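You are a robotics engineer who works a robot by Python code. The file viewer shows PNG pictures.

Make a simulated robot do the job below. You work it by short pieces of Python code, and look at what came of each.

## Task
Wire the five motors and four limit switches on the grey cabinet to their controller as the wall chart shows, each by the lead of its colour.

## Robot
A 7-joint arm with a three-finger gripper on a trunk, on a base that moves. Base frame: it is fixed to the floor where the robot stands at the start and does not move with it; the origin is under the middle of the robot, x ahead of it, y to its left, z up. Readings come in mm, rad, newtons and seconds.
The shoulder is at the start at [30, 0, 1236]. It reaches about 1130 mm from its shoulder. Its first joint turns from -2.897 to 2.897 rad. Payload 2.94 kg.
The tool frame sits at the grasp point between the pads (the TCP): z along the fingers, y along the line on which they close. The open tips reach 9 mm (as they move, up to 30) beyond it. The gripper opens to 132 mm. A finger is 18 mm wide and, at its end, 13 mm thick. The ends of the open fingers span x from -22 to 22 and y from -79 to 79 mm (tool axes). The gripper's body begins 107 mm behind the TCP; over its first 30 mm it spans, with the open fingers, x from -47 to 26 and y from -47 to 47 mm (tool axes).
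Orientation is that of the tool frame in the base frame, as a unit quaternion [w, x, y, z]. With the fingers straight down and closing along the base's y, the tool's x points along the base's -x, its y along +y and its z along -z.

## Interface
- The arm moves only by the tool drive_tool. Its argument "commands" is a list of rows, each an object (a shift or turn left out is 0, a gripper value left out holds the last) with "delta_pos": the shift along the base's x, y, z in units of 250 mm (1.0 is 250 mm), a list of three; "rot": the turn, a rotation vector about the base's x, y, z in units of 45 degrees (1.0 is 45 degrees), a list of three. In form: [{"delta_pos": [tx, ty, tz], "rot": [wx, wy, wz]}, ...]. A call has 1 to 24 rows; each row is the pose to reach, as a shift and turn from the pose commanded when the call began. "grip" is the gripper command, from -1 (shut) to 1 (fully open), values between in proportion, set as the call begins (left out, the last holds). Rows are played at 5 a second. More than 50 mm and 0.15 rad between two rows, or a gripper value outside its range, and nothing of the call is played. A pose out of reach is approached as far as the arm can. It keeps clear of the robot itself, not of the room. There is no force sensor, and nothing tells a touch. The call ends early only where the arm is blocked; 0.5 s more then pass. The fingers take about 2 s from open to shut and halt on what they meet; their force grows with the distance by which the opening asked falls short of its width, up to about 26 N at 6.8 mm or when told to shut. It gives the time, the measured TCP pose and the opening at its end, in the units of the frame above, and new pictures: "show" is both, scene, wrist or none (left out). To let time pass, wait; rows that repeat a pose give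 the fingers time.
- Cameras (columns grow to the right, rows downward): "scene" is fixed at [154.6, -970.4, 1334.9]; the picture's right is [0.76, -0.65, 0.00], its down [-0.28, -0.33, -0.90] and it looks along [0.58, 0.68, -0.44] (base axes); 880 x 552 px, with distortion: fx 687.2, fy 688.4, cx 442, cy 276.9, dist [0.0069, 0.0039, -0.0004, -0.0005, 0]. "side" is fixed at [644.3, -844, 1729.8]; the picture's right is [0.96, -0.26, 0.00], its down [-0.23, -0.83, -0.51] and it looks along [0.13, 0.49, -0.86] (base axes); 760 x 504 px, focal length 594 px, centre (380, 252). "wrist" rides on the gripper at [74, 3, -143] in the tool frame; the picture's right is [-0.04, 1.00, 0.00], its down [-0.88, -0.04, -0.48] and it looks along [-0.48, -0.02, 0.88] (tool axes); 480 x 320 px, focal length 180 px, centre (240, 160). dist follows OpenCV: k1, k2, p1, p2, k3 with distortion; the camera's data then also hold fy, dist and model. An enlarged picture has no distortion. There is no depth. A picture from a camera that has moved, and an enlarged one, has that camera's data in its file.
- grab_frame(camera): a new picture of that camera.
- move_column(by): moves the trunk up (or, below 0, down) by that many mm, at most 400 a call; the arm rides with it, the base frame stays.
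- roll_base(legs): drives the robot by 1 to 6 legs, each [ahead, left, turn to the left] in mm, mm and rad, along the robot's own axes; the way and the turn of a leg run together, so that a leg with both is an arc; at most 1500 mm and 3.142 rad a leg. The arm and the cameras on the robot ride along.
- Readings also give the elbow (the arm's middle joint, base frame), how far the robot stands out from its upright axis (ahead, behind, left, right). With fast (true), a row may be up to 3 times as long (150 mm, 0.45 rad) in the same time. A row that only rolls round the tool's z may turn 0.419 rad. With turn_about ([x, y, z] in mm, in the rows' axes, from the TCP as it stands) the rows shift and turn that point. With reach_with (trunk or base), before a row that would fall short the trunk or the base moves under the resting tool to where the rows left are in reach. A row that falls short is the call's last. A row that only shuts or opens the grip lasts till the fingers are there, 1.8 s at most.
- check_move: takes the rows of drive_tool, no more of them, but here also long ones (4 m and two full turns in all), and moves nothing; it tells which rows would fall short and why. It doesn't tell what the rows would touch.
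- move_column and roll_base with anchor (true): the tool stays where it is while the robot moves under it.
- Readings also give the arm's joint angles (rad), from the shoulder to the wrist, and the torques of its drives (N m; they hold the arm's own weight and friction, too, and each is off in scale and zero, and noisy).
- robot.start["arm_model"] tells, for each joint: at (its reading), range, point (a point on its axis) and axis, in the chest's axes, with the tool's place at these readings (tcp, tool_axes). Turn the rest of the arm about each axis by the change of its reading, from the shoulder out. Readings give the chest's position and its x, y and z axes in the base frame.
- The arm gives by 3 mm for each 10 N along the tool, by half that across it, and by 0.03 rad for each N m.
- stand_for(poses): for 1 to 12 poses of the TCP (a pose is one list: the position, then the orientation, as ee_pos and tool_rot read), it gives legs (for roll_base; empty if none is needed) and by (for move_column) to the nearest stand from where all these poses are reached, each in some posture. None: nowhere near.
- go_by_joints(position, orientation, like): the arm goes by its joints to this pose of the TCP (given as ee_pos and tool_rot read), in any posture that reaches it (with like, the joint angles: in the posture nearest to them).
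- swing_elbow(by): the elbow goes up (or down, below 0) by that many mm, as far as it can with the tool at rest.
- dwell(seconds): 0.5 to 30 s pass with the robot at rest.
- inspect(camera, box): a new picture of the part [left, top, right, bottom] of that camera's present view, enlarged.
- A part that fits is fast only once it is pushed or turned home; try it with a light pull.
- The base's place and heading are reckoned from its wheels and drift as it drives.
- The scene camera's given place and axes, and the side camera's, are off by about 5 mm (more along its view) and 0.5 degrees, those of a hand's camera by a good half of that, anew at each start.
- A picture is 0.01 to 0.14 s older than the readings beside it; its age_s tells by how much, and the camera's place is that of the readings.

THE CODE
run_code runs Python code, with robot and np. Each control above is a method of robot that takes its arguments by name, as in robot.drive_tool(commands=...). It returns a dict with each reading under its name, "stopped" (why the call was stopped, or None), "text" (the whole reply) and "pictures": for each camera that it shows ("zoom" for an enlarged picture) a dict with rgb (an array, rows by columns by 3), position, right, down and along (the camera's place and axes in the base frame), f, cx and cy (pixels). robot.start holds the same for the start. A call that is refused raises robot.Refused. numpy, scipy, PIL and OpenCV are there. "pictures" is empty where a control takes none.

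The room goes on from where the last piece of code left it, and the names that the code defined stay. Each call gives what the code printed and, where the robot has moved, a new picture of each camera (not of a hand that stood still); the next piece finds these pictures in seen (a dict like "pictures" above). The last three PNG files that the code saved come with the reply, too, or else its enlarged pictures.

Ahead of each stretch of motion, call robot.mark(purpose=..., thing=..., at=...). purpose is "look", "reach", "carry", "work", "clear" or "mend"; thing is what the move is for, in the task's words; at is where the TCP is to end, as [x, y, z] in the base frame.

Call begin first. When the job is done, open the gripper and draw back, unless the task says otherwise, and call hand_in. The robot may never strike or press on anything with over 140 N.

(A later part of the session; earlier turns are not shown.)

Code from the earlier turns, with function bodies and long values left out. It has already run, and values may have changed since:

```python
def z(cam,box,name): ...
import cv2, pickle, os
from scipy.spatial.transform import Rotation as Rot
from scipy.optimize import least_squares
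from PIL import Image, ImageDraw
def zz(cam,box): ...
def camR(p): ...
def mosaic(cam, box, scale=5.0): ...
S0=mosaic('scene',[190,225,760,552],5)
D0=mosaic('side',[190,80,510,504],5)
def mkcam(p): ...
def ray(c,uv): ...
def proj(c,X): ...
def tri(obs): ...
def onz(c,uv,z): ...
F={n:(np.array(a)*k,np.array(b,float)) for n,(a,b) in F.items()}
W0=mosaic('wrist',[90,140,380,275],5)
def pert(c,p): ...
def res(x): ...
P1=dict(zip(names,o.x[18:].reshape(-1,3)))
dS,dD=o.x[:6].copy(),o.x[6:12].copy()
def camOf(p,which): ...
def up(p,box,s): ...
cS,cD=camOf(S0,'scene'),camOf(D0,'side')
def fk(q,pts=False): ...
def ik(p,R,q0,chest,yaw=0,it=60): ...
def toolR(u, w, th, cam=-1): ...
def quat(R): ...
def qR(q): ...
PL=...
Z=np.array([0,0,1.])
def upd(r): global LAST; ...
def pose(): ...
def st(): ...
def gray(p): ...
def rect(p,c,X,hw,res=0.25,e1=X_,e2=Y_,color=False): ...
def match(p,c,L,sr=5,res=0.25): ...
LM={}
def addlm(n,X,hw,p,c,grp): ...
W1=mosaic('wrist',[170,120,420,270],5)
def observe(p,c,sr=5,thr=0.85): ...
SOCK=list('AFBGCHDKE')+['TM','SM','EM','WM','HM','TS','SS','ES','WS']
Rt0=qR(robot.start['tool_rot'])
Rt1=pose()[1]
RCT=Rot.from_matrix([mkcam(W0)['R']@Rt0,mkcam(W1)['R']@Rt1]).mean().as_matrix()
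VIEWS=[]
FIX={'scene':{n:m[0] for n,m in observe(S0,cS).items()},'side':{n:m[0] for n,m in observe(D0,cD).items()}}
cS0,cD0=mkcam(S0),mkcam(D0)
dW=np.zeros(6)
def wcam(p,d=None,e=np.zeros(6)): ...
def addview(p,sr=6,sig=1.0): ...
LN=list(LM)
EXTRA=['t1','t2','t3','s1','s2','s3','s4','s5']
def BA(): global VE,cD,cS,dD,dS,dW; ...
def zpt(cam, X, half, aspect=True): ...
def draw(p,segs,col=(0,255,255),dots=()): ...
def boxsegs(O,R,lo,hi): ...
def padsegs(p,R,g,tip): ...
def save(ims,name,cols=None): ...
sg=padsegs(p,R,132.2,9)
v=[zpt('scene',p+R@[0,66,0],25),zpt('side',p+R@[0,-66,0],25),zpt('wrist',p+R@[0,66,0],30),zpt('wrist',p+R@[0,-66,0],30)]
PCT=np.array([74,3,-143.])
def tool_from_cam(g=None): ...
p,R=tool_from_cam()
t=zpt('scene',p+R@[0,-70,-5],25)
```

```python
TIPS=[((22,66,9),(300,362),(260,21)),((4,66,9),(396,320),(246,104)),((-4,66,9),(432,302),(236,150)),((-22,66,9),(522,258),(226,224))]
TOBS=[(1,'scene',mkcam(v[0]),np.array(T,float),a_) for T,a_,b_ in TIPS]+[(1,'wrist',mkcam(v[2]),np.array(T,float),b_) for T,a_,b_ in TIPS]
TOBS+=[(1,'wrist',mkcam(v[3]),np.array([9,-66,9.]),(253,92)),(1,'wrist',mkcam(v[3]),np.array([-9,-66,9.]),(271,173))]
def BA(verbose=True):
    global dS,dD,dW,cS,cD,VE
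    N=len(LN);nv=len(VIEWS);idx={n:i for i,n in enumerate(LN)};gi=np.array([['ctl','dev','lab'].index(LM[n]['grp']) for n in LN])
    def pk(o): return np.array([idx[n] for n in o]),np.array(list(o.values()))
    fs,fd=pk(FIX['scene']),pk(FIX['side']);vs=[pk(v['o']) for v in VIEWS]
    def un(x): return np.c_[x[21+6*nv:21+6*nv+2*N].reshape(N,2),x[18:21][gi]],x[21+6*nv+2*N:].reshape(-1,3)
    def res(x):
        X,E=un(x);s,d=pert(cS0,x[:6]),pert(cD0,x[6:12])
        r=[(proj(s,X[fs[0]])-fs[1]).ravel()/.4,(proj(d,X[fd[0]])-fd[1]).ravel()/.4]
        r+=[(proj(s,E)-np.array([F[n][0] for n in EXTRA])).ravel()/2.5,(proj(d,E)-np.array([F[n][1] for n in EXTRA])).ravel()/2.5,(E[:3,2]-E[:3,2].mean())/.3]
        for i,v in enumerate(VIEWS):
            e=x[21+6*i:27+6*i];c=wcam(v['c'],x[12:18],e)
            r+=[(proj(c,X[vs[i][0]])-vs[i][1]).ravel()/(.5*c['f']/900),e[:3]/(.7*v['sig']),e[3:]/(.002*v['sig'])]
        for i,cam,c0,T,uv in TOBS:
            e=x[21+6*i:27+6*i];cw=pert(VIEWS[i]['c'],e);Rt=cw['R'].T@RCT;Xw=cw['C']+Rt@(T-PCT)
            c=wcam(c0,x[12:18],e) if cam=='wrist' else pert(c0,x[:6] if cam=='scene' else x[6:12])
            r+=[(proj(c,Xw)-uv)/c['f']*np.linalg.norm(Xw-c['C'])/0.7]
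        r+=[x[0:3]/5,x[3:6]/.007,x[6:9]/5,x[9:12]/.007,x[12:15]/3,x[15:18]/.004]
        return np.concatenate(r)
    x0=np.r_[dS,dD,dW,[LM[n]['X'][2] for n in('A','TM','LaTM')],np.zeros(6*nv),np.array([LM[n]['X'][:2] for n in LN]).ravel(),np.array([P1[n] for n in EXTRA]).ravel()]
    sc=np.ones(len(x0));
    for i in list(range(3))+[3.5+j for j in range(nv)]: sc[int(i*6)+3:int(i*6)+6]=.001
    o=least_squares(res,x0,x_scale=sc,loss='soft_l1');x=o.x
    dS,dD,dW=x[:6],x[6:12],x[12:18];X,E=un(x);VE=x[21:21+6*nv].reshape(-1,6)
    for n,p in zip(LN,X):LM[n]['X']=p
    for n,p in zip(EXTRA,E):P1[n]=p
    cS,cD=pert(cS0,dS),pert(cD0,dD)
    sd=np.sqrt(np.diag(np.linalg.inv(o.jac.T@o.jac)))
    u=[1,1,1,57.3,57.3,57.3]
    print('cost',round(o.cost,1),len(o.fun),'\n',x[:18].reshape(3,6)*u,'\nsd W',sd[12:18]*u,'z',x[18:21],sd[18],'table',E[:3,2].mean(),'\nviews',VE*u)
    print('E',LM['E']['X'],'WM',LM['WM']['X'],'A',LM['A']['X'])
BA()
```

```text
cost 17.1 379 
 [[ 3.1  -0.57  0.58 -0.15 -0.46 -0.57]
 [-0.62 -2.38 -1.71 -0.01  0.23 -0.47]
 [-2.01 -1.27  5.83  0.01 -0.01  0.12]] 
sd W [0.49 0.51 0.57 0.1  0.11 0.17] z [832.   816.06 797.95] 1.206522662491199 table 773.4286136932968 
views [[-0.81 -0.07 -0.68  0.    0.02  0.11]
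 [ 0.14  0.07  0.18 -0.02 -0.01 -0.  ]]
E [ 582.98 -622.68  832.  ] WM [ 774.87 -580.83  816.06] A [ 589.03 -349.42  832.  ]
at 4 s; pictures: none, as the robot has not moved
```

```python
ZT=773.4
# plug frame: axes u (nose), v (width), w (thickness); origin = centre of the body's front face
NOSEW={'red':12.4,'orange':12.4,'yellow':12.4,'green':12.4,'blue':12.4,'white':7.4,'grey':7.4,'purple':7.4,'brown':7.4}
DIM=dict(L=22.,W=14.,H=12.,r=0.9,nl=8.,nh=4.4)
def parts(col):
    d=DIM;r=d['r'];nw=NOSEW[col]
    return [(np.array([-d['L']+r,-d['W']/2+r,-d['H']/2+r]),np.array([-r,d['W']/2-r,d['H']/2-r]),r),(np.array([0,-nw/2+.25,-d['nh']/2+.25]),np.array([d['nl']-.5,nw/2-.25,d['nh']/2-.25]),.25)]
def hitbox(C,P,O,R,lo,hi,pad=0.):
    o=R.T@(C-O);d=(P-C)@R;d=np.where(np.abs(d)<1e-9,1e-9,d)
    t1=(np.array(lo)-pad-o)/d;t2=(np.array(hi)+pad-o)/d
    tn=np.minimum(t1,t2).max(1);tf=np.maximum(t1,t2).min(1)
    return (tn<tf)&(tn<0.999)&(tf>0)
def silh(c,O,R,col,occ=()):
    o=R.T@(c['C']-O);PP=[];NN=[];II=[];pr=parts(col)
    for pi,(lo,hi,r) in enumerate(pr):
        for ax in range(3):
            a1,a2=[k for k in range(3) if k!=ax]
            for s1 in(0,1):
                for s2 in(0,1):
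                    c1=(lo,hi)[s1][a1];c2=(lo,hi)[s2][a2]
                    v1=(o[a1]-c1)*(2*s1-1)>0;v2=(o[a2]-c2)*(2*s2-1)>0
                    if v1==v2: continue
                    t=np.arange(lo[ax]+.4,hi[ax]-.3,.5);P=np.zeros((len(t),3));P[:,ax]=t;P[:,a1]=c1;P[:,a2]=c2
                    e=np.eye(3)[ax];n=np.cross(e,P-o);n/=np.linalg.norm(n,axis=1)[:,None]
                    out=np.zeros(3);out[a1]=2*s1-1;out[a2]=2*s2-1;n*=np.sign(n@out)[:,None]
                    PP.append(P+r*n);NN.append(n);II+= [pi]*len(t)
    P=np.vstack(PP);N=np.vstack(NN);I=np.array(II);Pw=O+P@R.T
    keep=np.ones(len(P),bool)
    keep&=~((I==0)&hitbox(c['C'],Pw,O,R,pr[1][0],pr[1][1],.8))
    keep&=~((I==1)&hitbox(c['C'],Pw,O,R,pr[0][0],pr[0][1],1.3))
    far=c['C']+(Pw-c['C'])*1.3
    keep&=~hitbox(c['C'],far,O,R,(-40,-3.3,-3.3),(-22,3.3,3.3),.3)
    for (Ob,Rb,lo,hi) in occ: keep&=~hitbox(c['C'],Pw,Ob,Rb,lo,hi,.3)
    return P[keep],N[keep],I[keep]
def lab(p):
    if 'lab' not in p: p['lab']=cv2.GaussianBlur(cv2.cvtColor(p['rgb'].astype(np.float32)/255,cv2.COLOR_RGB2Lab),(0,0),0.8)
    return p['lab']
def fitplug(views,O,R,col,occ=(),mode='free',rs=(3,2,1.2,.8,.6),sig=(3,.15),z0=None):
    O=np.array(O,float);Oi,Ri=O.copy(),R.copy()
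    for r_ in rs:
        data=[]
        for p in views:
            c=p['cam'];P,N,I=silh(c,O,R,col,occ)
            if len(P)<3: continue
            Pw=O+P@R.T;uv=proj(c,Pw);n2=proj(c,Pw+N@R.T)-uv;sc=np.linalg.norm(n2,axis=1);n2/=sc[:,None]
            t=np.arange(-r_-1,r_+1.001,.1);xy=(uv[:,None]+t[None,:,None]*(n2*sc[:,None])[:,None]-.5).astype(np.float32)
            pr=cv2.remap(lab(p),xy[...,0],xy[...,1],cv2.INTER_LINEAR,borderMode=cv2.BORDER_REPLICATE)*np.array([.6,1,1],np.float32)
            g=np.linalg.norm(pr[:,4:]-pr[:,:-4],axis=2);tt=t[2:-2];ins=pr[np.arange(len(P))[:,None],np.clip(np.arange(len(tt))-4,0,None)[None]]
            wt=np.ones_like(g)
            for pi in(0,1):
                m=I==pi
                if m.sum()==0: continue
                k0=np.argmin(np.abs(t+min(r_,1.8)));ref=np.median(pr[m,k0],0)
                nr=lambda a:a[...,1:]/(a[...,:1]+12)
                dd=np.linalg.norm(nr(ins[m])-nr(ref),axis=-1);wt[m]=np.exp(-(dd/(.25+.3*np.linalg.norm(nr(ref))))**2)
            s=g*wt*np.exp(-.5*(tt/r_)**2)*(np.abs(tt)<=r_);j=s.argmax(1);ar=np.arange(len(P))
            w=np.clip(g[ar,j]*wt[ar,j]/12,0,1)*(np.abs(tt[j])<r_-.05)
            data.append((c,P,uv+n2*(sc*tt[j])[:,None],n2/sc[:,None],w))
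        Oc=O-11*R[:,0]
        def mk(x):
            Rn=Rot.from_rotvec(x[3:]).as_matrix()@R;return Oc+x[:3]+11*Rn[:,0],Rn
        def res(x):
            On,Rn=mk(x);r=[((proj(c,On+P@Rn.T)-tg)*n).sum(1)*w/.2 for c,P,tg,n,w in data]
            dr=Rot.from_matrix(Rn@Ri.T).as_rotvec();r+=[(On-Oi)/sig[0],dr/sig[1]]
            if mode=='flat': r+=[dr[:2]/.002]
            if z0 is not None: r+=[[(On[2]-z0)/.02]]
            return np.concatenate(r)
        o=least_squares(res,np.zeros(6),loss='cauchy',x_scale=[1,1,1,.05,.05,.05]);O,R=mk(o.x)
    inl=[int(((np.abs(((proj(c,O+P@R.T)-tg)*n).sum(1))<.25)&(w>.3)).sum()) for c,P,tg,n,w in data]
    return O,R,dict(inl=inl,n=[len(d[1]) for d in data])
def plugsegs(O,R,col):
    nw=NOSEW[col];d=DIM
    return boxsegs(O,R,(-d['L'],-d['W']/2,-d['H']/2),(0,d['W']/2,d['H']/2))+boxsegs(O,R,(0,-nw/2,-d['nh']/2),(d['nl'],nw/2,d['nh']/2))
def crop(p,im,X,half,size=360):
    c=p['cam'];uv=proj(c,X);h=half*c['f']/((X-c['C'])@c['R'][2]);s=size/(2*h)
    return cv2.warpAffine(im,np.array([[s,0,size/2-s*(uv[0]-.5)],[0,s,size/2-s*(uv[1]-.5)]]),(size,size),flags=cv2.INTER_CUBIC)
def view(p,X,half,segs=(),size=380,dots=()):
    c=p['cam'];uv=proj(c,X);h=half*c['f']/((X-c['C'])@c['R'][2]);s=size/(2*h)
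    c2=dict(c);c2['f']=c['f']*s;c2['cx']=(c['cx']-uv[0])*s+size/2+.5;c2['cy']=(c['cy']-uv[1])*s+size/2+.5
    im=crop(p,p['rgb'],X,half,size);o=draw(dict(rgb=im,cam=c2),segs,dots=dots)
    return cv2.addWeighted(o,.6,im,.4,0)
def yawR(a): return Rot.from_euler('z',a).as_matrix()
PLUG={}
for n,(a_,b_) in PL.items():
    for end,uv,yaw in((0,a_,np.pi),(1,b_,0.)):
        X=onz(cD,uv,ZT+12)-[0,0,6];R=yawR(yaw)
        if end==0 and n not in('green','red','grey'): continue
        vs=[zpt('scene',X,30),zpt('side',X,30)]
        O,R,info=fitplug(vs,X+11*R[:,0],R,n,mode='flat');PLUG[n,end]=(O,R)
        print(n,end,O,np.round(np.degrees(np.arctan2(R[1,0],R[0,0])),1),info)
        if (n,end)==('green',1): ims=[view(q,X,22,plugsegs(O,R,n)) for q in vs]
        if (n,end)==('grey',1): ims2=[view(q,X,22,plugsegs(O,R,n)) for q in vs]
save(ims+ims2,'a')
```

```text
white 1 [993.61  38.57 783.11] -1.6 {'inl': [36, 164], 'n': [168, 180]}
orange 1 [950.72  12.56 777.59] -2.5 {'inl': [50, 187], 'n': [184, 192]}
blue 1 [1006.25   -9.21  774.9 ] 0.2 {'inl': [23, 155], 'n': [181, 190]}
purple 1 [947.28 -56.97 783.63] -1.5 {'inl': [6, 165], 'n': [168, 180]}
yellow 1 [1015.13  -96.38  785.3 ] -1.2 {'inl': [0, 186], 'n': [181, 191]}
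brown 1 [ 941.96 -111.78  781.56] -0.9 {'inl': [0, 145], 'n': [169, 180]}
red 0 [ 586.64 -149.72  780.64] -176.6 {'inl': [156, 160], 'n': [165, 195]}
red 1 [1000.93 -133.46  783.11] 2.5 {'inl': [5, 185], 'n': [180, 191]}
grey 0 [ 529.87 -173.35  780.69] 179.6 {'inl': [113, 120], 'n': [164, 181]}
grey 1 [ 945.49 -182.81  780.65] -2.2 {'inl': [0, 118], 'n': [167, 180]}
green 0 [ 573.31 -206.57  780.64] 179.2 {'inl': [157, 185], 'n': [165, 194]}
green 1 [ 986.99 -219.54  785.92] -1.1 {'inl': [0, 184], 'n': [181, 191]}
at 4 s; pictures: a.png
```

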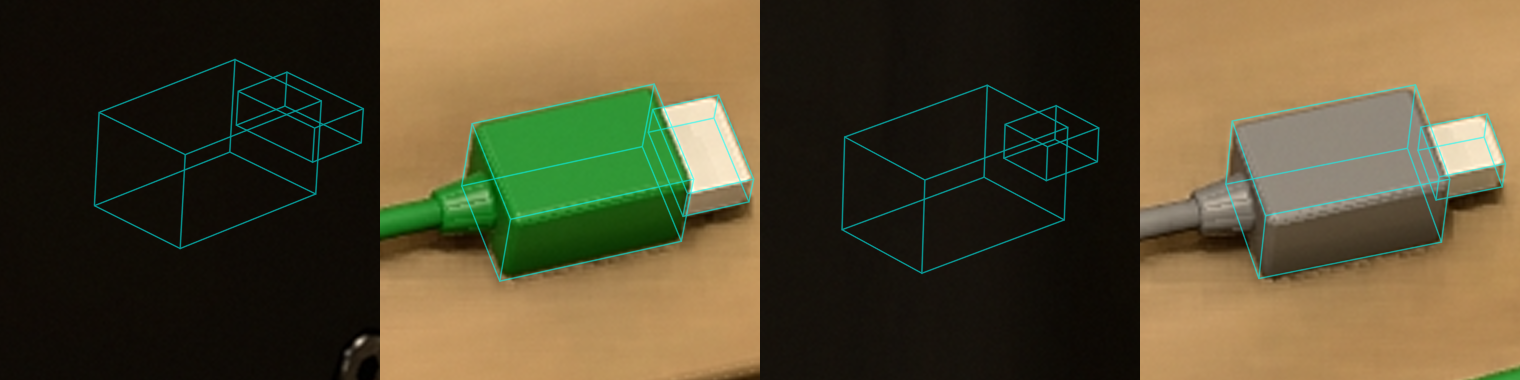

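```python
def fit_table(verbose=True):
    S0['cam'],D0['cam']=cS,cD
    for n,(a_,b_) in PL.items():
        for end,uv,yaw in((0,a_,np.pi),(1,b_,0.)):
            X=onz(cD,uv,ZT+12)-[0,0,6];R=yawR(yaw)
            O,R,info=fitplug([S0,D0],X+11*R[:,0],R,n,mode='flat',sig=(5,.15));PLUG[n,end]=(O,R)
            if verbose and end==1: print(n,end,O,np.round(np.degrees(np.arctan2(R[1,0],R[0,0])),1),info)
ZT=774.6;fit_table()
CMD=list(tool_from_cam())
def gcmd(mm): return float(np.clip(mm/66.1-1,-1,1))
def plan(wps,v=220.,w=0.62,blend=40.,ease=True):
    # wps: list of (p,R); returns rows (p,R) along a rounded path from CMD
    pts=[(CMD[0],CMD[1])]+[(np.array(p,float),R) for p,R in wps]
    P=[];Q=[];S=[];s=0
    for (p0,R0),(p1,R1) in zip(pts[:-1],pts[1:]):
        rv=Rot.from_matrix(R1@R0.T).as_rotvec();T=max(np.linalg.norm(p1-p0)/v,np.linalg.norm(rv)/w,1e-3)
        n=max(int(T/0.005),2)
        for t in np.arange(n)/n:
            P.append(p0+(p1-p0)*t);Q.append(Rot.from_rotvec(rv*t).as_matrix()@R0);S.append(s+T*t)
        s+=T
    P.append(pts[-1][0]);Q.append(pts[-1][1]);S.append(s);P=np.array(P);Q=np.array(Q);S=np.array(S)
    ta=0.4 if ease else 0.;n=max(int(np.ceil((s+ta)/0.2-1e-6)),1);T=n*.2;ta=min(ta,T/2);rows=[]
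    for i in range(1,n+1):
        t=i*.2
        if ta>0:
            vm=s/(T-ta);x=.5*vm*t*t/ta if t<ta else (s-.5*vm*(T-t)**2/ta if t>T-ta else vm*(t-ta/2))
        else: x=s*i/n
        h=min(blend/v,x,s-x);m=np.abs(S-x)<=max(h,1e-9)
        if h<.01 or m.sum()<2:
            j=np.argmin(np.abs(S-x));rows.append((P[j],Q[j]))
        else:
            g=np.linspace(x-h,x+h,15);js=np.clip(np.searchsorted(S,g),0,len(S)-1)
            rows.append((P[js].mean(0),Rot.from_matrix(Q[js]).mean().as_matrix()))
    rows[-1]=pts[-1];return rows
def torows(rows,base=None):
    p0,R0=base or CMD
    return [dict(delta_pos=[float(a) for a in (p-p0)/250],rot=[float(a) for a in Rot.from_matrix(R@R0.T).as_rotvec()/(np.pi/4)]) for p,R in rows]
def play(rows,grip=None):
    n=int(np.ceil(len(rows)/24));k=int(np.ceil(len(rows)/n))
    for i in range(0,len(rows),k):
        ch=rows[i:i+k];kw={} if grip is None or i>0 else dict(grip=gcmd(grip))
        r=upd(robot.drive_tool(commands=torows(ch),**kw))
        if r['stopped']:
            print('STOPPED',r['stopped'],r['text'][:400]);CMD[0],CMD[1]=tool_from_cam();return False
        CMD[0],CMD[1]=ch[-1]
    return True
def go(wps,grip=None,**k): return play(plan(wps,**k),grip)
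def chk(wps,**k):
    rows=plan(wps,**k);s=int(np.ceil(len(rows)/24));rows=rows[::-1][::s][::-1]
    print(robot.check_move(commands=torows(rows))['text'][:500])
O,Rp=PLUG['green',1]
Rg=toolR(Rp[:,0],Z,30);tip=O+Rp@[-12,0,5.5]
hover=tip-Rg[:,2]*(30+35)
wp=[(np.array([760,-400,985.]),toolR(Rp[:,0],Z,17)),(hover+[-15,-10,45],Rg),(hover,Rg)]
chk(wp)
robot.mark(purpose='reach',thing='green lead',at=[float(a) for a in hover])
go(wp,grip=28);st();print(CMD[0],tool_from_cam()[0],Rot.from_matrix(tool_from_cam()[1]@CMD[1].T).as_rotvec()*57.3)
```

```text
white 1 [994.54  41.12 780.42] -0.3 {'inl': [143, 157], 'n': [167, 178]}
orange 1 [949.64  10.03 780.34] -1.1 {'inl': [177, 191], 'n': [182, 192]}
blue 1 [1004.18  -13.97  780.32] 0.1 {'inl': [165, 171], 'n': [180, 190]}
purple 1 [948.26 -54.22 780.4 ] -0.6 {'inl': [149, 160], 'n': [167, 180]}
yellow 1 [1017.02  -92.48  780.36] -0.8 {'inl': [164, 181], 'n': [181, 191]}
brown 1 [ 942.26 -110.92  780.47] -0.9 {'inl': [148, 158], 'n': [169, 180]}
red 1 [1001.97 -131.33  780.32] 2.3 {'inl': [163, 175], 'n': [180, 191]}
grey 1 [ 945.51 -182.69  780.47] -1.7 {'inl': [130, 121], 'n': [166, 180]}
green 1 [ 989.   -215.78  780.35] -0.9 {'inl': [167, 180], 'n': [180, 191]}
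every row is in reach
{'time': 8.6, 'stopped': None, 'ee_pos': [947.1, -217.0, 845.5], 'tool_rot': [0.257, 0.009, 0.966, -0.003], 'grip_width': 28.2, 'joint angles': [-0.129, 0.723, 0.513, 1.164, -0.323, 0.232, 0.443]}
[ 944.57 -215.08  842.63] [ 947.82 -216.97  844.87] [ 0.08 -0.2  -0.23]
at 9 s; pictures: scene, wrist, side
```

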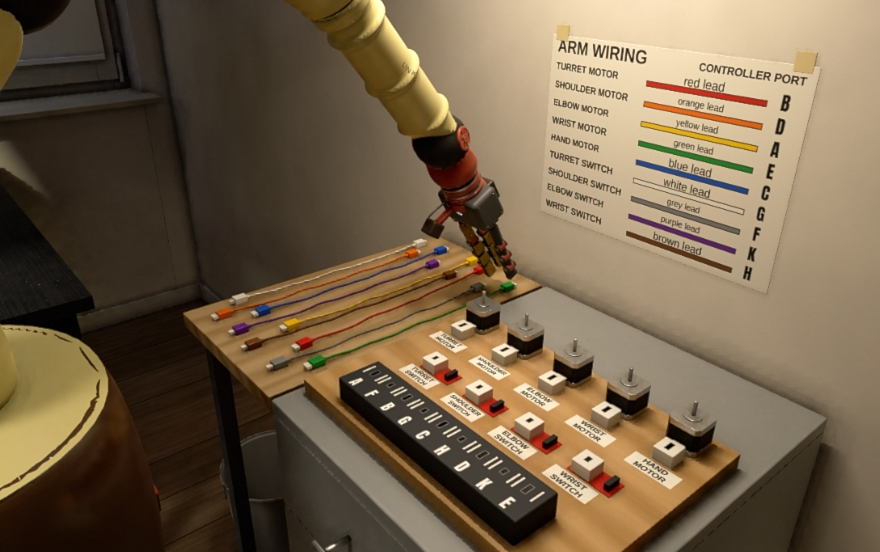

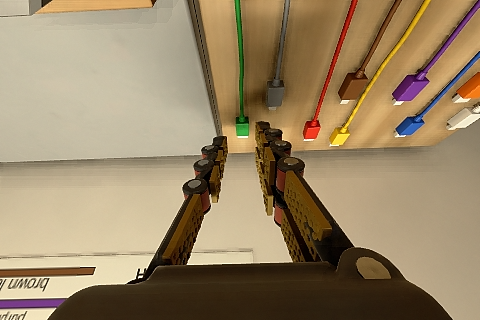

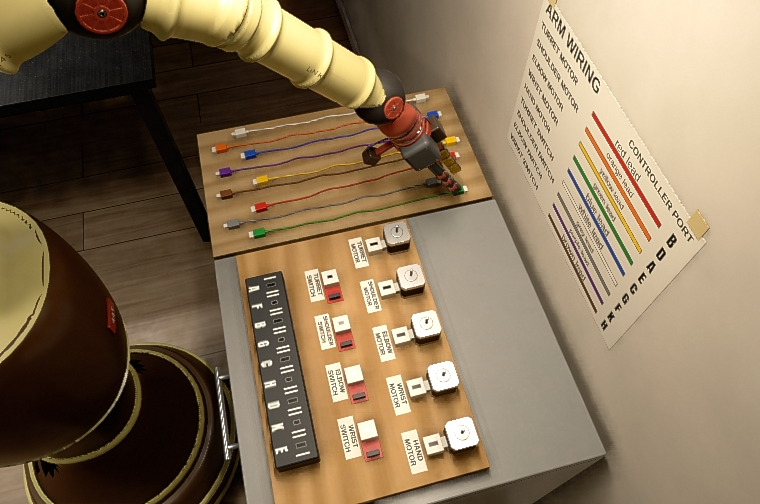

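```python
p,R=tool_from_cam();T=p+R@[0,0,25]
v=[zpt('scene',T,45),zpt('side',T,45),zpt('wrist',T,30)]
sg=padsegs(p,R,28.2,30)+plugsegs(*PLUG['green',1],'green')
save([view(q,T,h,sg,600) for q,h in zip(v,(42,42,28))],'a')
```

```text
at 9 s; pictures: a.png
```

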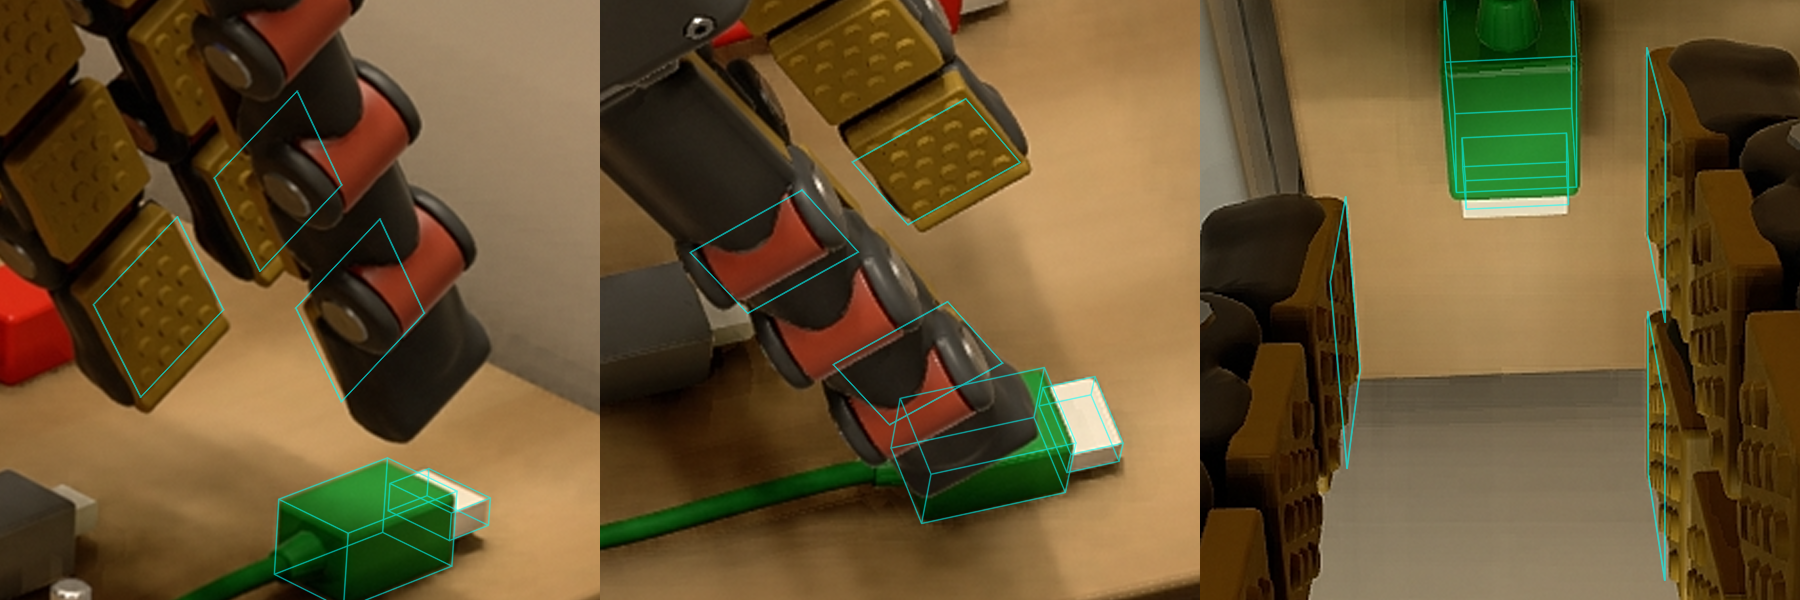

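```python
def edgedata(p,c,O,R,col,occ,r_):
    P,N,I=silh(c,O,R,col,occ)
    if len(P)<3: return None
    Pw=O+P@R.T;uv=proj(c,Pw);n2=proj(c,Pw+N@R.T)-uv;sc=np.linalg.norm(n2,axis=1);n2/=sc[:,None]
    t=np.arange(-r_-1,r_+1.001,.1);xy=(uv[:,None]+t[None,:,None]*(n2*sc[:,None])[:,None]-.5).astype(np.float32)
    pr=cv2.remap(lab(p),xy[...,0],xy[...,1],cv2.INTER_LINEAR,borderMode=cv2.BORDER_REPLICATE)*np.array([.6,1,1],np.float32)
    g=np.linalg.norm(pr[:,4:]-pr[:,:-4],axis=2);tt=t[2:-2];ins=pr[np.arange(len(P))[:,None],np.clip(np.arange(len(tt))-4,0,None)[None]]
    wt=np.ones_like(g);nr=lambda a:a[...,1:]/(a[...,:1]+12)
    for pi in(0,1):
        m=I==pi
        if m.sum()==0: continue
        ref=np.median(pr[m,np.argmin(np.abs(t+min(r_,1.8)))],0)
        wt[m]=np.exp(-(np.linalg.norm(nr(ins[m])-nr(ref),axis=-1)/(.25+.3*np.linalg.norm(nr(ref))))**2)
    s=g*wt*np.exp(-.5*(tt/r_)**2)*(np.abs(tt)<=r_);j=s.argmax(1);ar=np.arange(len(P))
    w=np.clip(g[ar,j]*wt[ar,j]/12,0,1)*(np.abs(tt[j])<r_-.05)
    return Pw,uv+n2*(sc*tt[j])[:,None],n2/sc[:,None],w
def fingers(p,R,g,tip=30.,g2=None):
    o=[]
    for x0,x1,sg,gg in((-22,-4,1,g),(4,22,1,g if g2 is None else g2),(-9,9,-1,g)):
        for a,z0,z1,th in((0,tip-17,tip,13),(3,-45,tip-17,17)):
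            y=sorted([sg*gg/2,sg*(gg/2+th)]);o.append((p,R,(x0-a,y[0],z0),(x1+a,y[1],z1)))
    return o
def tool_by_plugs(plugs,g):
    g0=robot.grab_frame(camera='wrist')['pictures']['wrist'];p0,R0=tool_from_cam(g0);c0=wcam(g0);vs=[]
    for key in plugs:
        O,R=PLUG[key];uv=proj(c0,O)
        if (O-c0['C'])@c0['R'][2]>50 and 20<uv[0]<460 and 20<uv[1]<255: vs.append((key,zpt('wrist',O-8*R[:,0],20)))
    e=np.zeros(6);occ=fingers(p0,R0,g)
    for r_ in(2.5,1.5,1,.7):
        D=[(p,edgedata(p,wcam(p,None,e),*PLUG[k],k[0],occ,r_)) for k,p in vs];D=[d for d in D if d[1] is not None]
        def res(e): return np.concatenate([((proj(wcam(p,None,e),Pw)-tg)*n).sum(1)*w/.5 for p,(Pw,tg,n,w) in D]+[e[:3]/1.5,e[3:]/.003])
        o=least_squares(res,e,loss='cauchy',x_scale=[1,1,1,.003,.003,.003]);e=o.x
    Rn=Rot.from_rotvec(e[3:]).as_matrix()@R0;pn=g0['position']+e[:3]-Rn@PCT
    print('plugs',len(D),'e',e*[1,1,1,57.3,57.3,57.3],'tcp shift',pn-p0,'rms',np.sqrt(np.mean(o.fun**2))*.5)
    return pn,Rn
pn,Rn=tool_by_plugs([k for k in PLUG if k[1]==1],28.2)
for q in v[2:]: q['cam']=pert(q['cam'],np.r_[pn+Rn@PCT-p-R@PCT,Rot.from_matrix(Rn@R.T).as_rotvec()])
sg=padsegs(pn,Rn,28.2,30)+plugsegs(*PLUG['green',1],'green')
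save([view(q,T,h,sg,500) for q,h in zip(v,(42,42,28))],'a')
```

```text
plugs 8 e [ 1.74  0.16 -2.97 -0.07  0.05  0.11] tcp shift [ 1.68  0.32 -3.07] rms 0.19374511977823633
at 9 s; pictures: a.png
```

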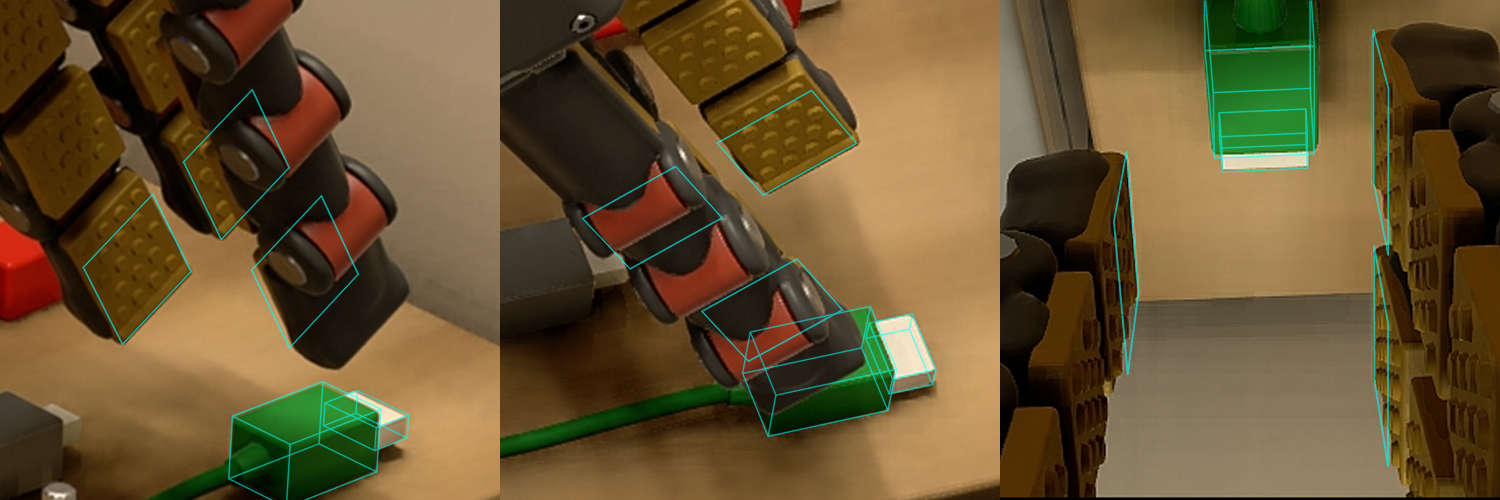

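```python
OFF=[np.zeros(3),np.eye(3)]
def setoff(pn,Rn):
    OFF[0]=pn-CMD[0];OFF[1]=Rn@CMD[1].T;print('off',OFF[0],Rot.from_matrix(OFF[1]).as_rotvec()*57.3)
def C(p,R): return (np.array(p,float)-OFF[0],OFF[1].T@R)
def grasp_pose(O,Rp,th,Tu,h=6.,m=0.4,cam=-1):
    u=Rp[:,0].copy();u[2]=0;u/=np.linalg.norm(u);R=toolR(u,Z,th,cam)
    tip=O+u*Tu+Z*(-h+m+22*np.sin(np.radians(abs(th))));return tip-R[:,2]*30,R
def grip(mm):
    r=upd(robot.drive_tool(commands=[dict(delta_pos=[0,0,0],rot=[0,0,0])],grip=gcmd(mm)));return r['grip_width']
setoff(pn,Rn)
O,Rp=PLUG['green',1];pg,Rg=grasp_pose(O,Rp,32,-11.4)
robot.mark(purpose='reach',thing='green lead',at=[float(a) for a in pg])
go([C(pg-Rg[:,2]*14,Rg),C(pg,Rg)],grip=23,v=60,blend=8);st()
pn,Rn=tool_by_plugs([k for k in PLUG if k[1]==1],23);print('err',pn-pg,Rot.from_matrix(Rn@Rg.T).as_rotvec()*57.3)
T=O-11*Rp[:,0];v=[zpt('scene',T,30),zpt('side',T,30),zpt('wrist',T,25)]
sg=padsegs(pn,Rn,23,30)
save([view(q,T,h,sg,500) for q,h in zip(v,(28,28,24))],'a')
```

```text
off [ 4.94 -1.57 -0.83] [ 0.01 -0.15 -0.12]
{'time': 10.0, 'stopped': None, 'ee_pos': [956.4, -214.1, 816.2], 'tool_rot': [0.274, 0.005, 0.962, -0.004], 'grip_width': 22.6, 'joint angles': [-0.134, 0.761, 0.569, 1.091, -0.445, 0.185, 0.562]}
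plugs 7 e [ 2.16 -0.25 -2.58 -0.    0.03  0.28] tcp shift [ 2.14  0.42 -2.66] rms 0.2134238639997672
err [-3.08  1.87  0.73] [-0.24  0.37  0.29]
at 10 s; pictures: scene, wrist, side, a.png
```

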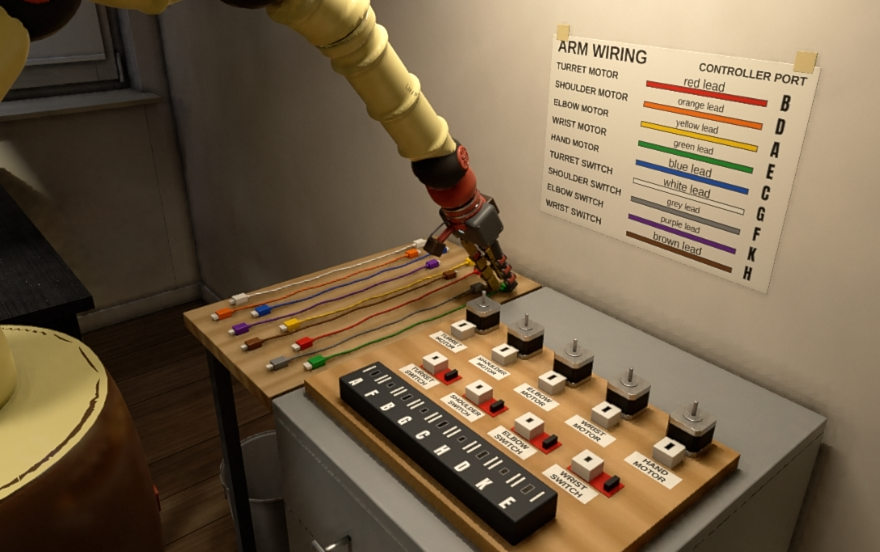

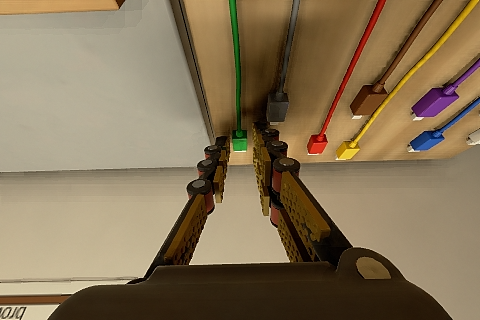

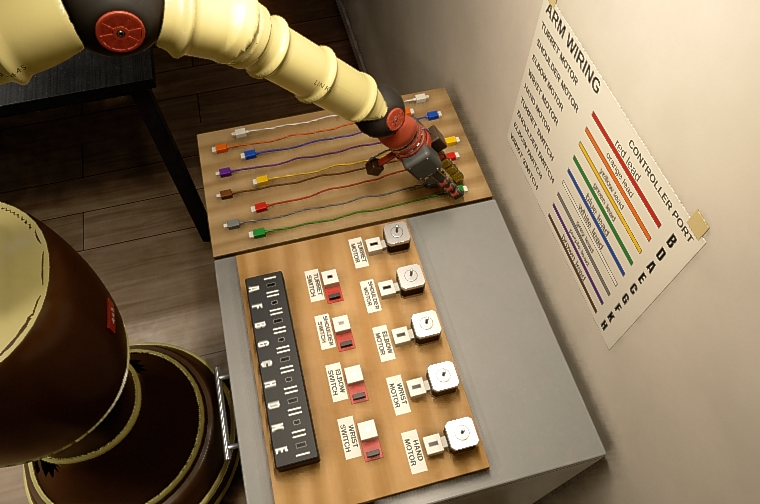

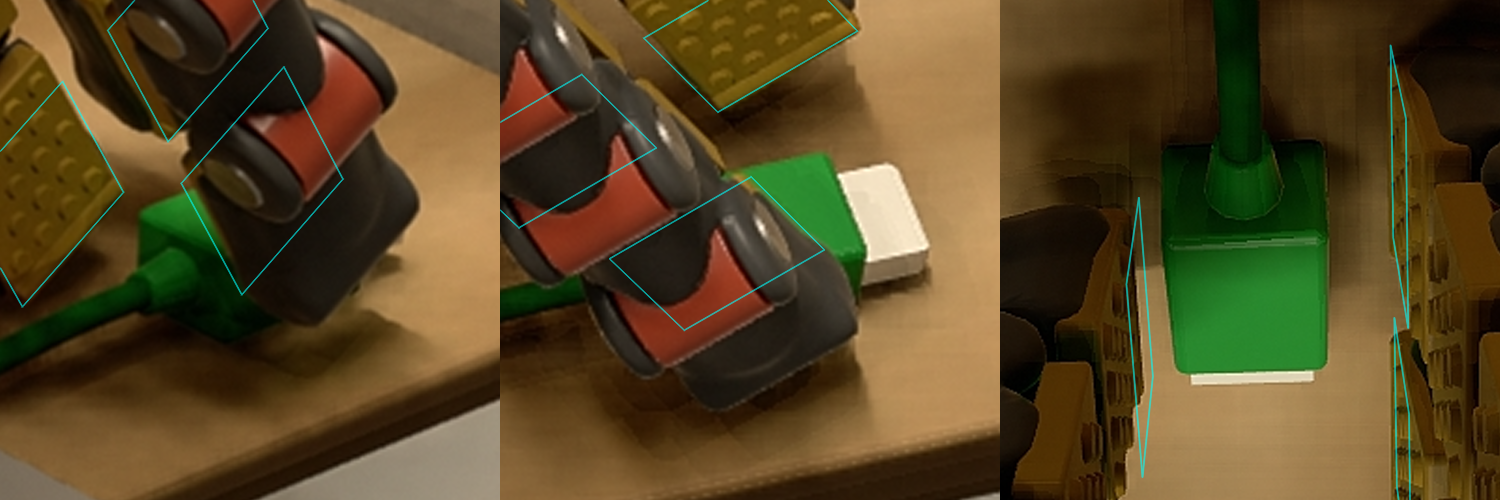

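```python
setoff(pn,Rn)
play([C(pg,Rg)]*2,grip=9);print(grip(9));st()
def wrist_now(pn,Rn,X,half):
    # enlarged wrist picture with the camera put at the refined hand pose
    q=zpt('wrist',X,half);p,R=tool_from_cam(q)
    q['cam']=wcam(q,None,np.r_[pn+Rn@PCT-p-R@PCT,Rot.from_matrix(Rn@R.T).as_rotvec()]);return q
pn,Rn=tool_by_plugs([k for k in PLUG if k[1]==1 and k[0]!='green'],14);print('err',pn-pg,Rot.from_matrix(Rn@Rg.T).as_rotvec()*57.3)
T=O-11*Rp[:,0];v=[zpt('scene',T,30),zpt('side',T,30),wrist_now(pn,Rn,T,25)]
O2,R2,info=fitplug(v,O,Rp,'green',fingers(pn,Rn,12));print(O2-O,Rot.from_matrix(R2@Rp.T).as_rotvec()*57.3,info)
sg=plugsegs(O2,R2,'green')
save([view(q,T,h,sg,500) for q,h in zip(v,(28,28,24))],'a')
```

```text
off [ 1.86  0.3  -0.1 ] [-0.23  0.22  0.17]
14.9
{'time': 11.3, 'stopped': None, 'ee_pos': [960.4, -215.3, 815.8], 'tool_rot': [0.277, 0.009, 0.961, -0.002], 'grip_width': 14.9, 'joint angles': [-0.131, 0.768, 0.567, 1.084, -0.443, 0.178, 0.567]}
plugs 6 e [ 2.02  0.3  -2.83 -0.02  0.07  0.07] tcp shift [ 1.93  0.44 -2.99] rms 0.17731718124322918
err [ 1.1   1.03 -0.37] [ 0.26 -0.08 -0.08]
[ 0.56  1.04 -0.17] [ 0.38 -0.67  1.2 ] {'inl': [2, 66, 65], 'n': [48, 80, 72]}
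at 11 s; pictures: scene, wrist, side, a.png
```

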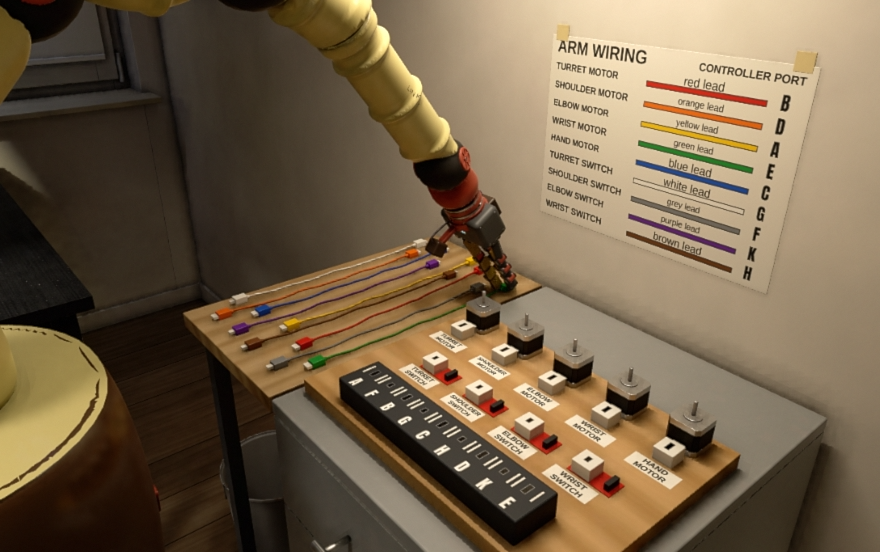

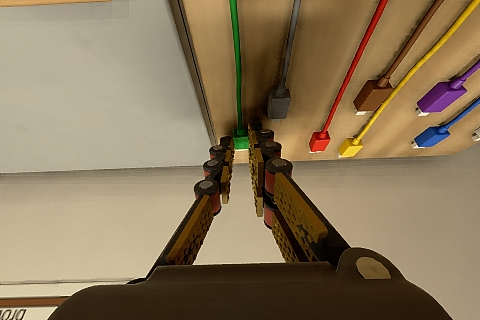

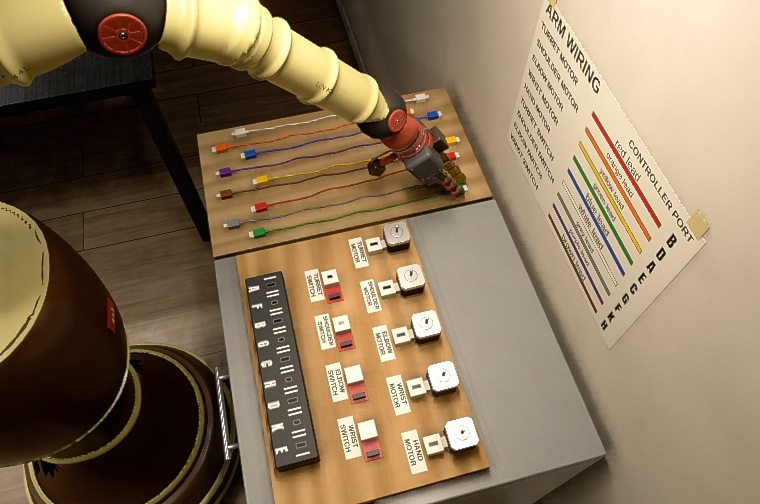

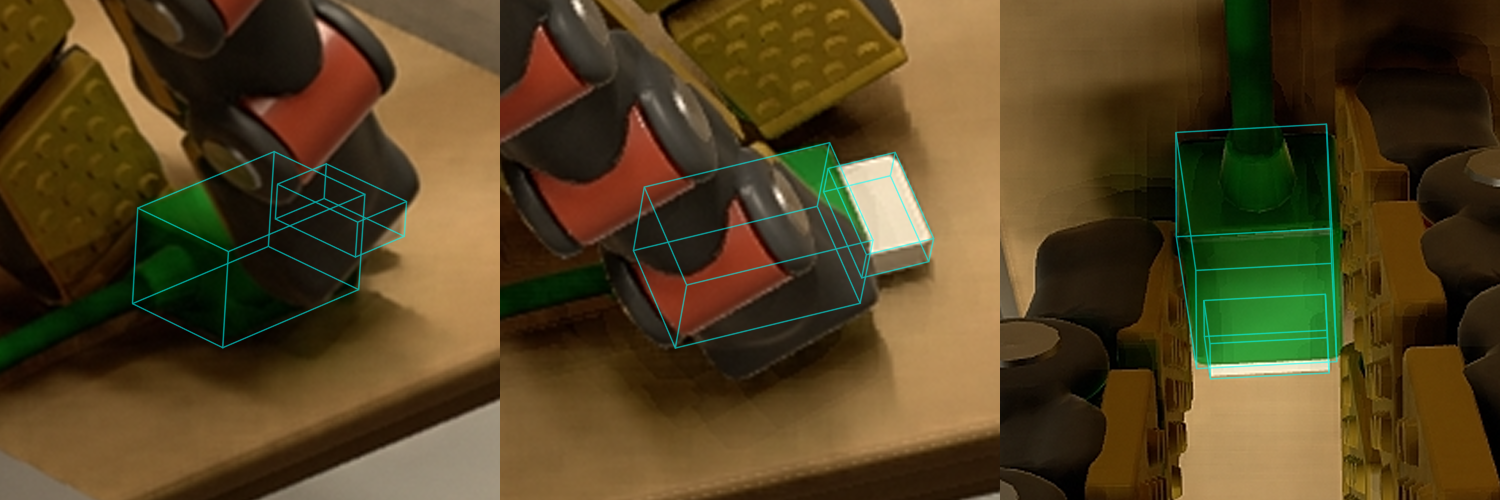

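```python
HOLD=(Rn.T@(O2-pn),Rn.T@R2);print(HOLD[0])
robot.mark(purpose='carry',thing='green lead',at=[935,-225,1090])
go([C(pg+[-4,0,40],Rg),C([935,-225,1090],Rg)],v=170);st()
pn,Rn=tool_from_cam();Oh,Rh=pn+Rn@HOLD[0],Rn@HOLD[1]
T=Oh-11*Rh[:,0];v=[zpt('scene',T,30),zpt('wrist',T,25)]
save([view(q,T,h,plugsegs(Oh,Rh,'green'),500) for q,h in zip(v,(28,24))],'a')
```

```text
[-6.05 -0.1  40.74]
{'time': 14.0, 'stopped': None, 'ee_pos': [935.0, -225.3, 1092.8], 'tool_rot': [0.277, 0.01, 0.961, -0.003], 'grip_width': 14.9, 'joint angles': [-0.122, 0.41, 0.38, 1.292, -0.152, 0.503, 0.255]}
at 14 s; pictures: scene, wrist, side, a.png
```

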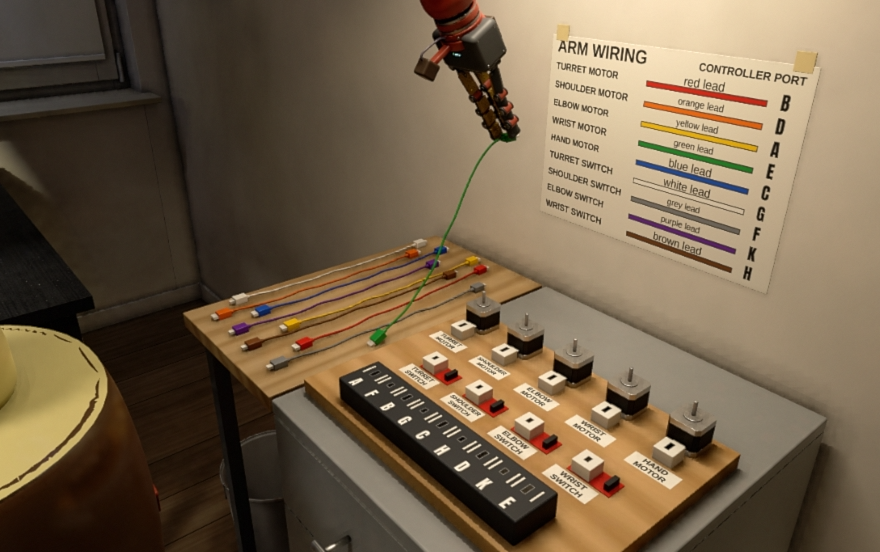

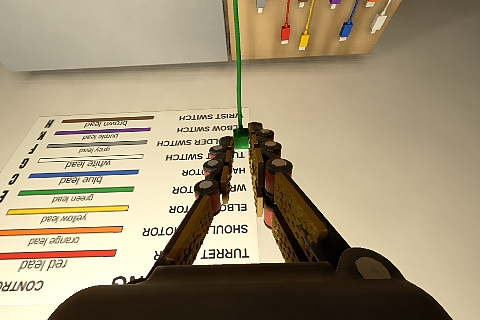

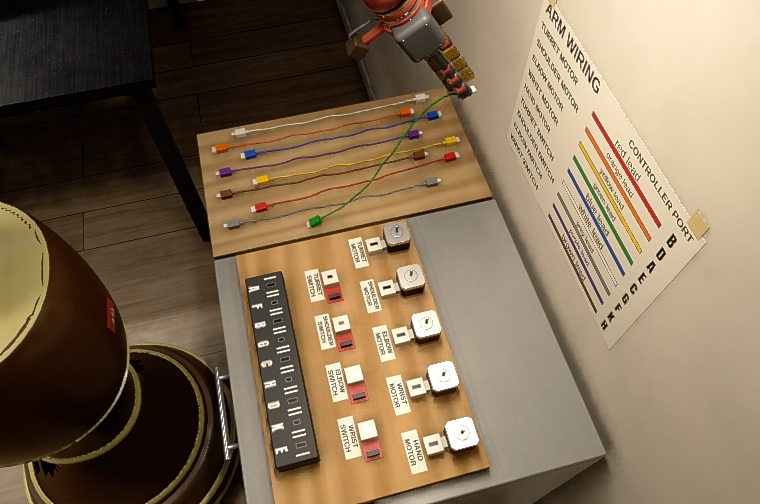

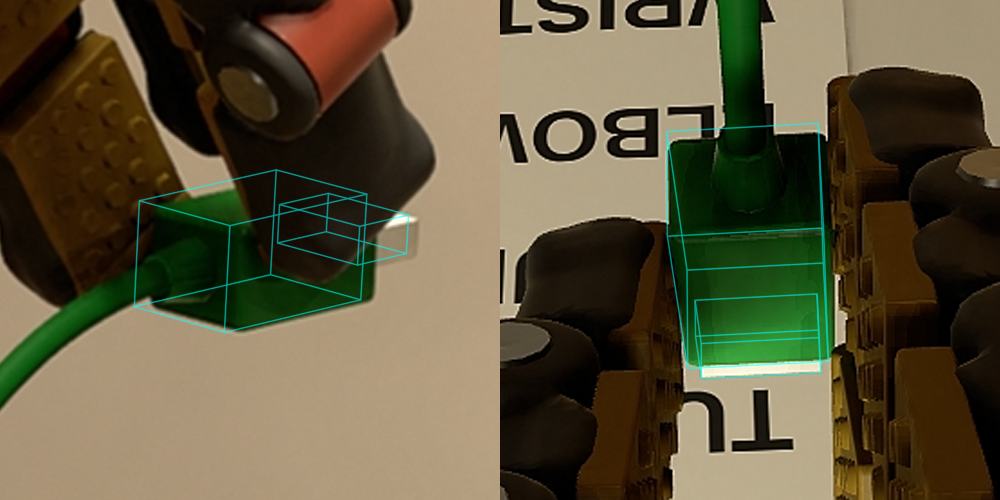

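```python
def slerp(R0,R1,t): return Rot.from_rotvec(Rot.from_matrix(R1@R0.T).as_rotvec()*t).as_matrix()@R0
xs=np.array([LM[n]['X'] for n in 'AFBGCHDKE']);d=xs[0]-xs[-1];BY=d/np.linalg.norm(d);BX=np.cross(BY,Z);print(BY,np.degrees(np.arctan2(BX[1],BX[0])))
def sockR(w):
    u=-Z;return np.array([u,np.cross(w,u),w]).T
Rfin=sockR(BY)@HOLD[1].T
R1=slerp(Rg,Rfin,0.5)
robot.mark(purpose='carry',thing='green lead',at=[965,-215,1195])
wp=[C([965,-215,1195],R1)];chk(wp);go(wp,v=150,w=0.55);st()
```

```text
[0.02 1.   0.  ] -1.2679534147493308
would fall short: row 10, 11 (row 10: the arm is stretched; short by 9.0 mm and 0.07 rad; the last pose is in reach with the trunk moved by 50.0 mm; with reach_with the robot looks for a place from which the rows are in reach)
{'time': 17.3, 'stopped': None, 'ee_pos': [963.4, -215.3, 1189.6], 'tool_rot': [-0.005, -0.313, 0.932, -0.18], 'grip_width': 14.9, 'joint angles': [-0.22, 1.119, -0.106, 0.393, -0.363, 1.691, -0.48]}
at 17 s; pictures: scene, wrist, side
```

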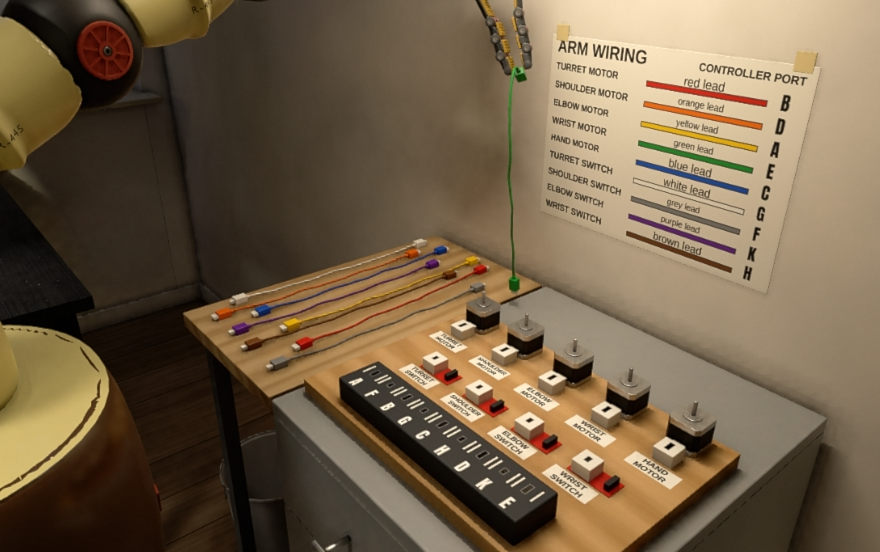

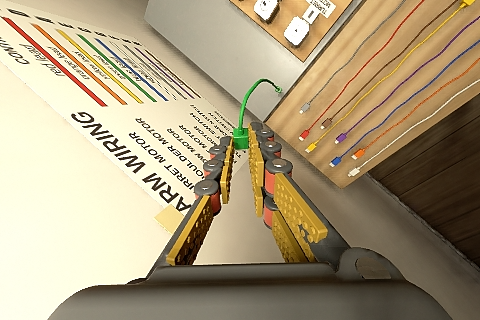

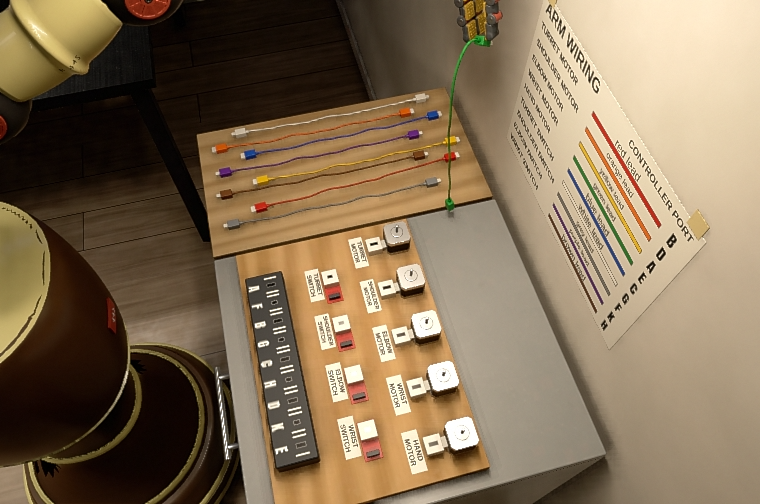

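```python
print(LAST['text'][:700])
def fixcam(n): return camOf(robot.start['pictures'][n],n)
Xf,e=tri([(fixcam('scene'),(514.5,284.5)),(fixcam('side'),(450.5,204.5))]);print(Xf,e)
pn,Rn=tool_from_cam();print(pn-CMD[0],Rot.from_matrix(Rn@CMD[1].T).as_rotvec()*57.3);Oh,Rh=pn+Rn@HOLD[0],Rn@HOLD[1]
T=Oh-11*Rh[:,0];v=[zpt('scene',T,30),zpt('side',T,30),zpt('wrist',T,25)]
f=[zpt('scene',Xf,30),zpt('side',Xf,30)]
save([view(q,T,24,plugsegs(Oh,Rh,'green'),320) for q in v]+[view(q,Xf,28,(),320) for q in f],'a')
```

```text
time: 17.3
ee_pos: [963.4, -215.3, 1189.6]
tool_rot: [-0.005, -0.313, 0.932, -0.18]
grip_width: 14.9
joint angles: [-0.22, 1.119, -0.106, 0.393, -0.363, 1.691, -0.48]
joint torques: [0.61, -39.73, -23.28, -12.05, -0.72, -0.09, -0.09]
elbow: [532.3, -214.9, 1337.7]
out of reach, approached as far as the arm can: row 11 (row 11: the arm is stretched; short by 9.0 mm and 0.07 rad)
joints allow a turn about the tool's z of: [3.491, -2.443]
trunk travel left (down, up): [-220.0, 320.0]
robot x, y, heading: [96.7, -304.5, -0.002]
stands out: [897.0, 270.0, 278.0, 270.0]
chest position: [109.2, -301.8, 1155.5]
chest axes: [[1.0, 0.0005, -0.0067], [-0.0005, 1.0, -0.0021], [0.0067, 0.0021, 1.0]]
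[ 941.28 -265.72  816.03] [np.float64(0.22939520796608986), np.float64(0.22939520796587493)]
[ 0.96  0.93 -7.15] [ 3.34 -3.17 -3.34]
at 20 s; pictures: a.png
```

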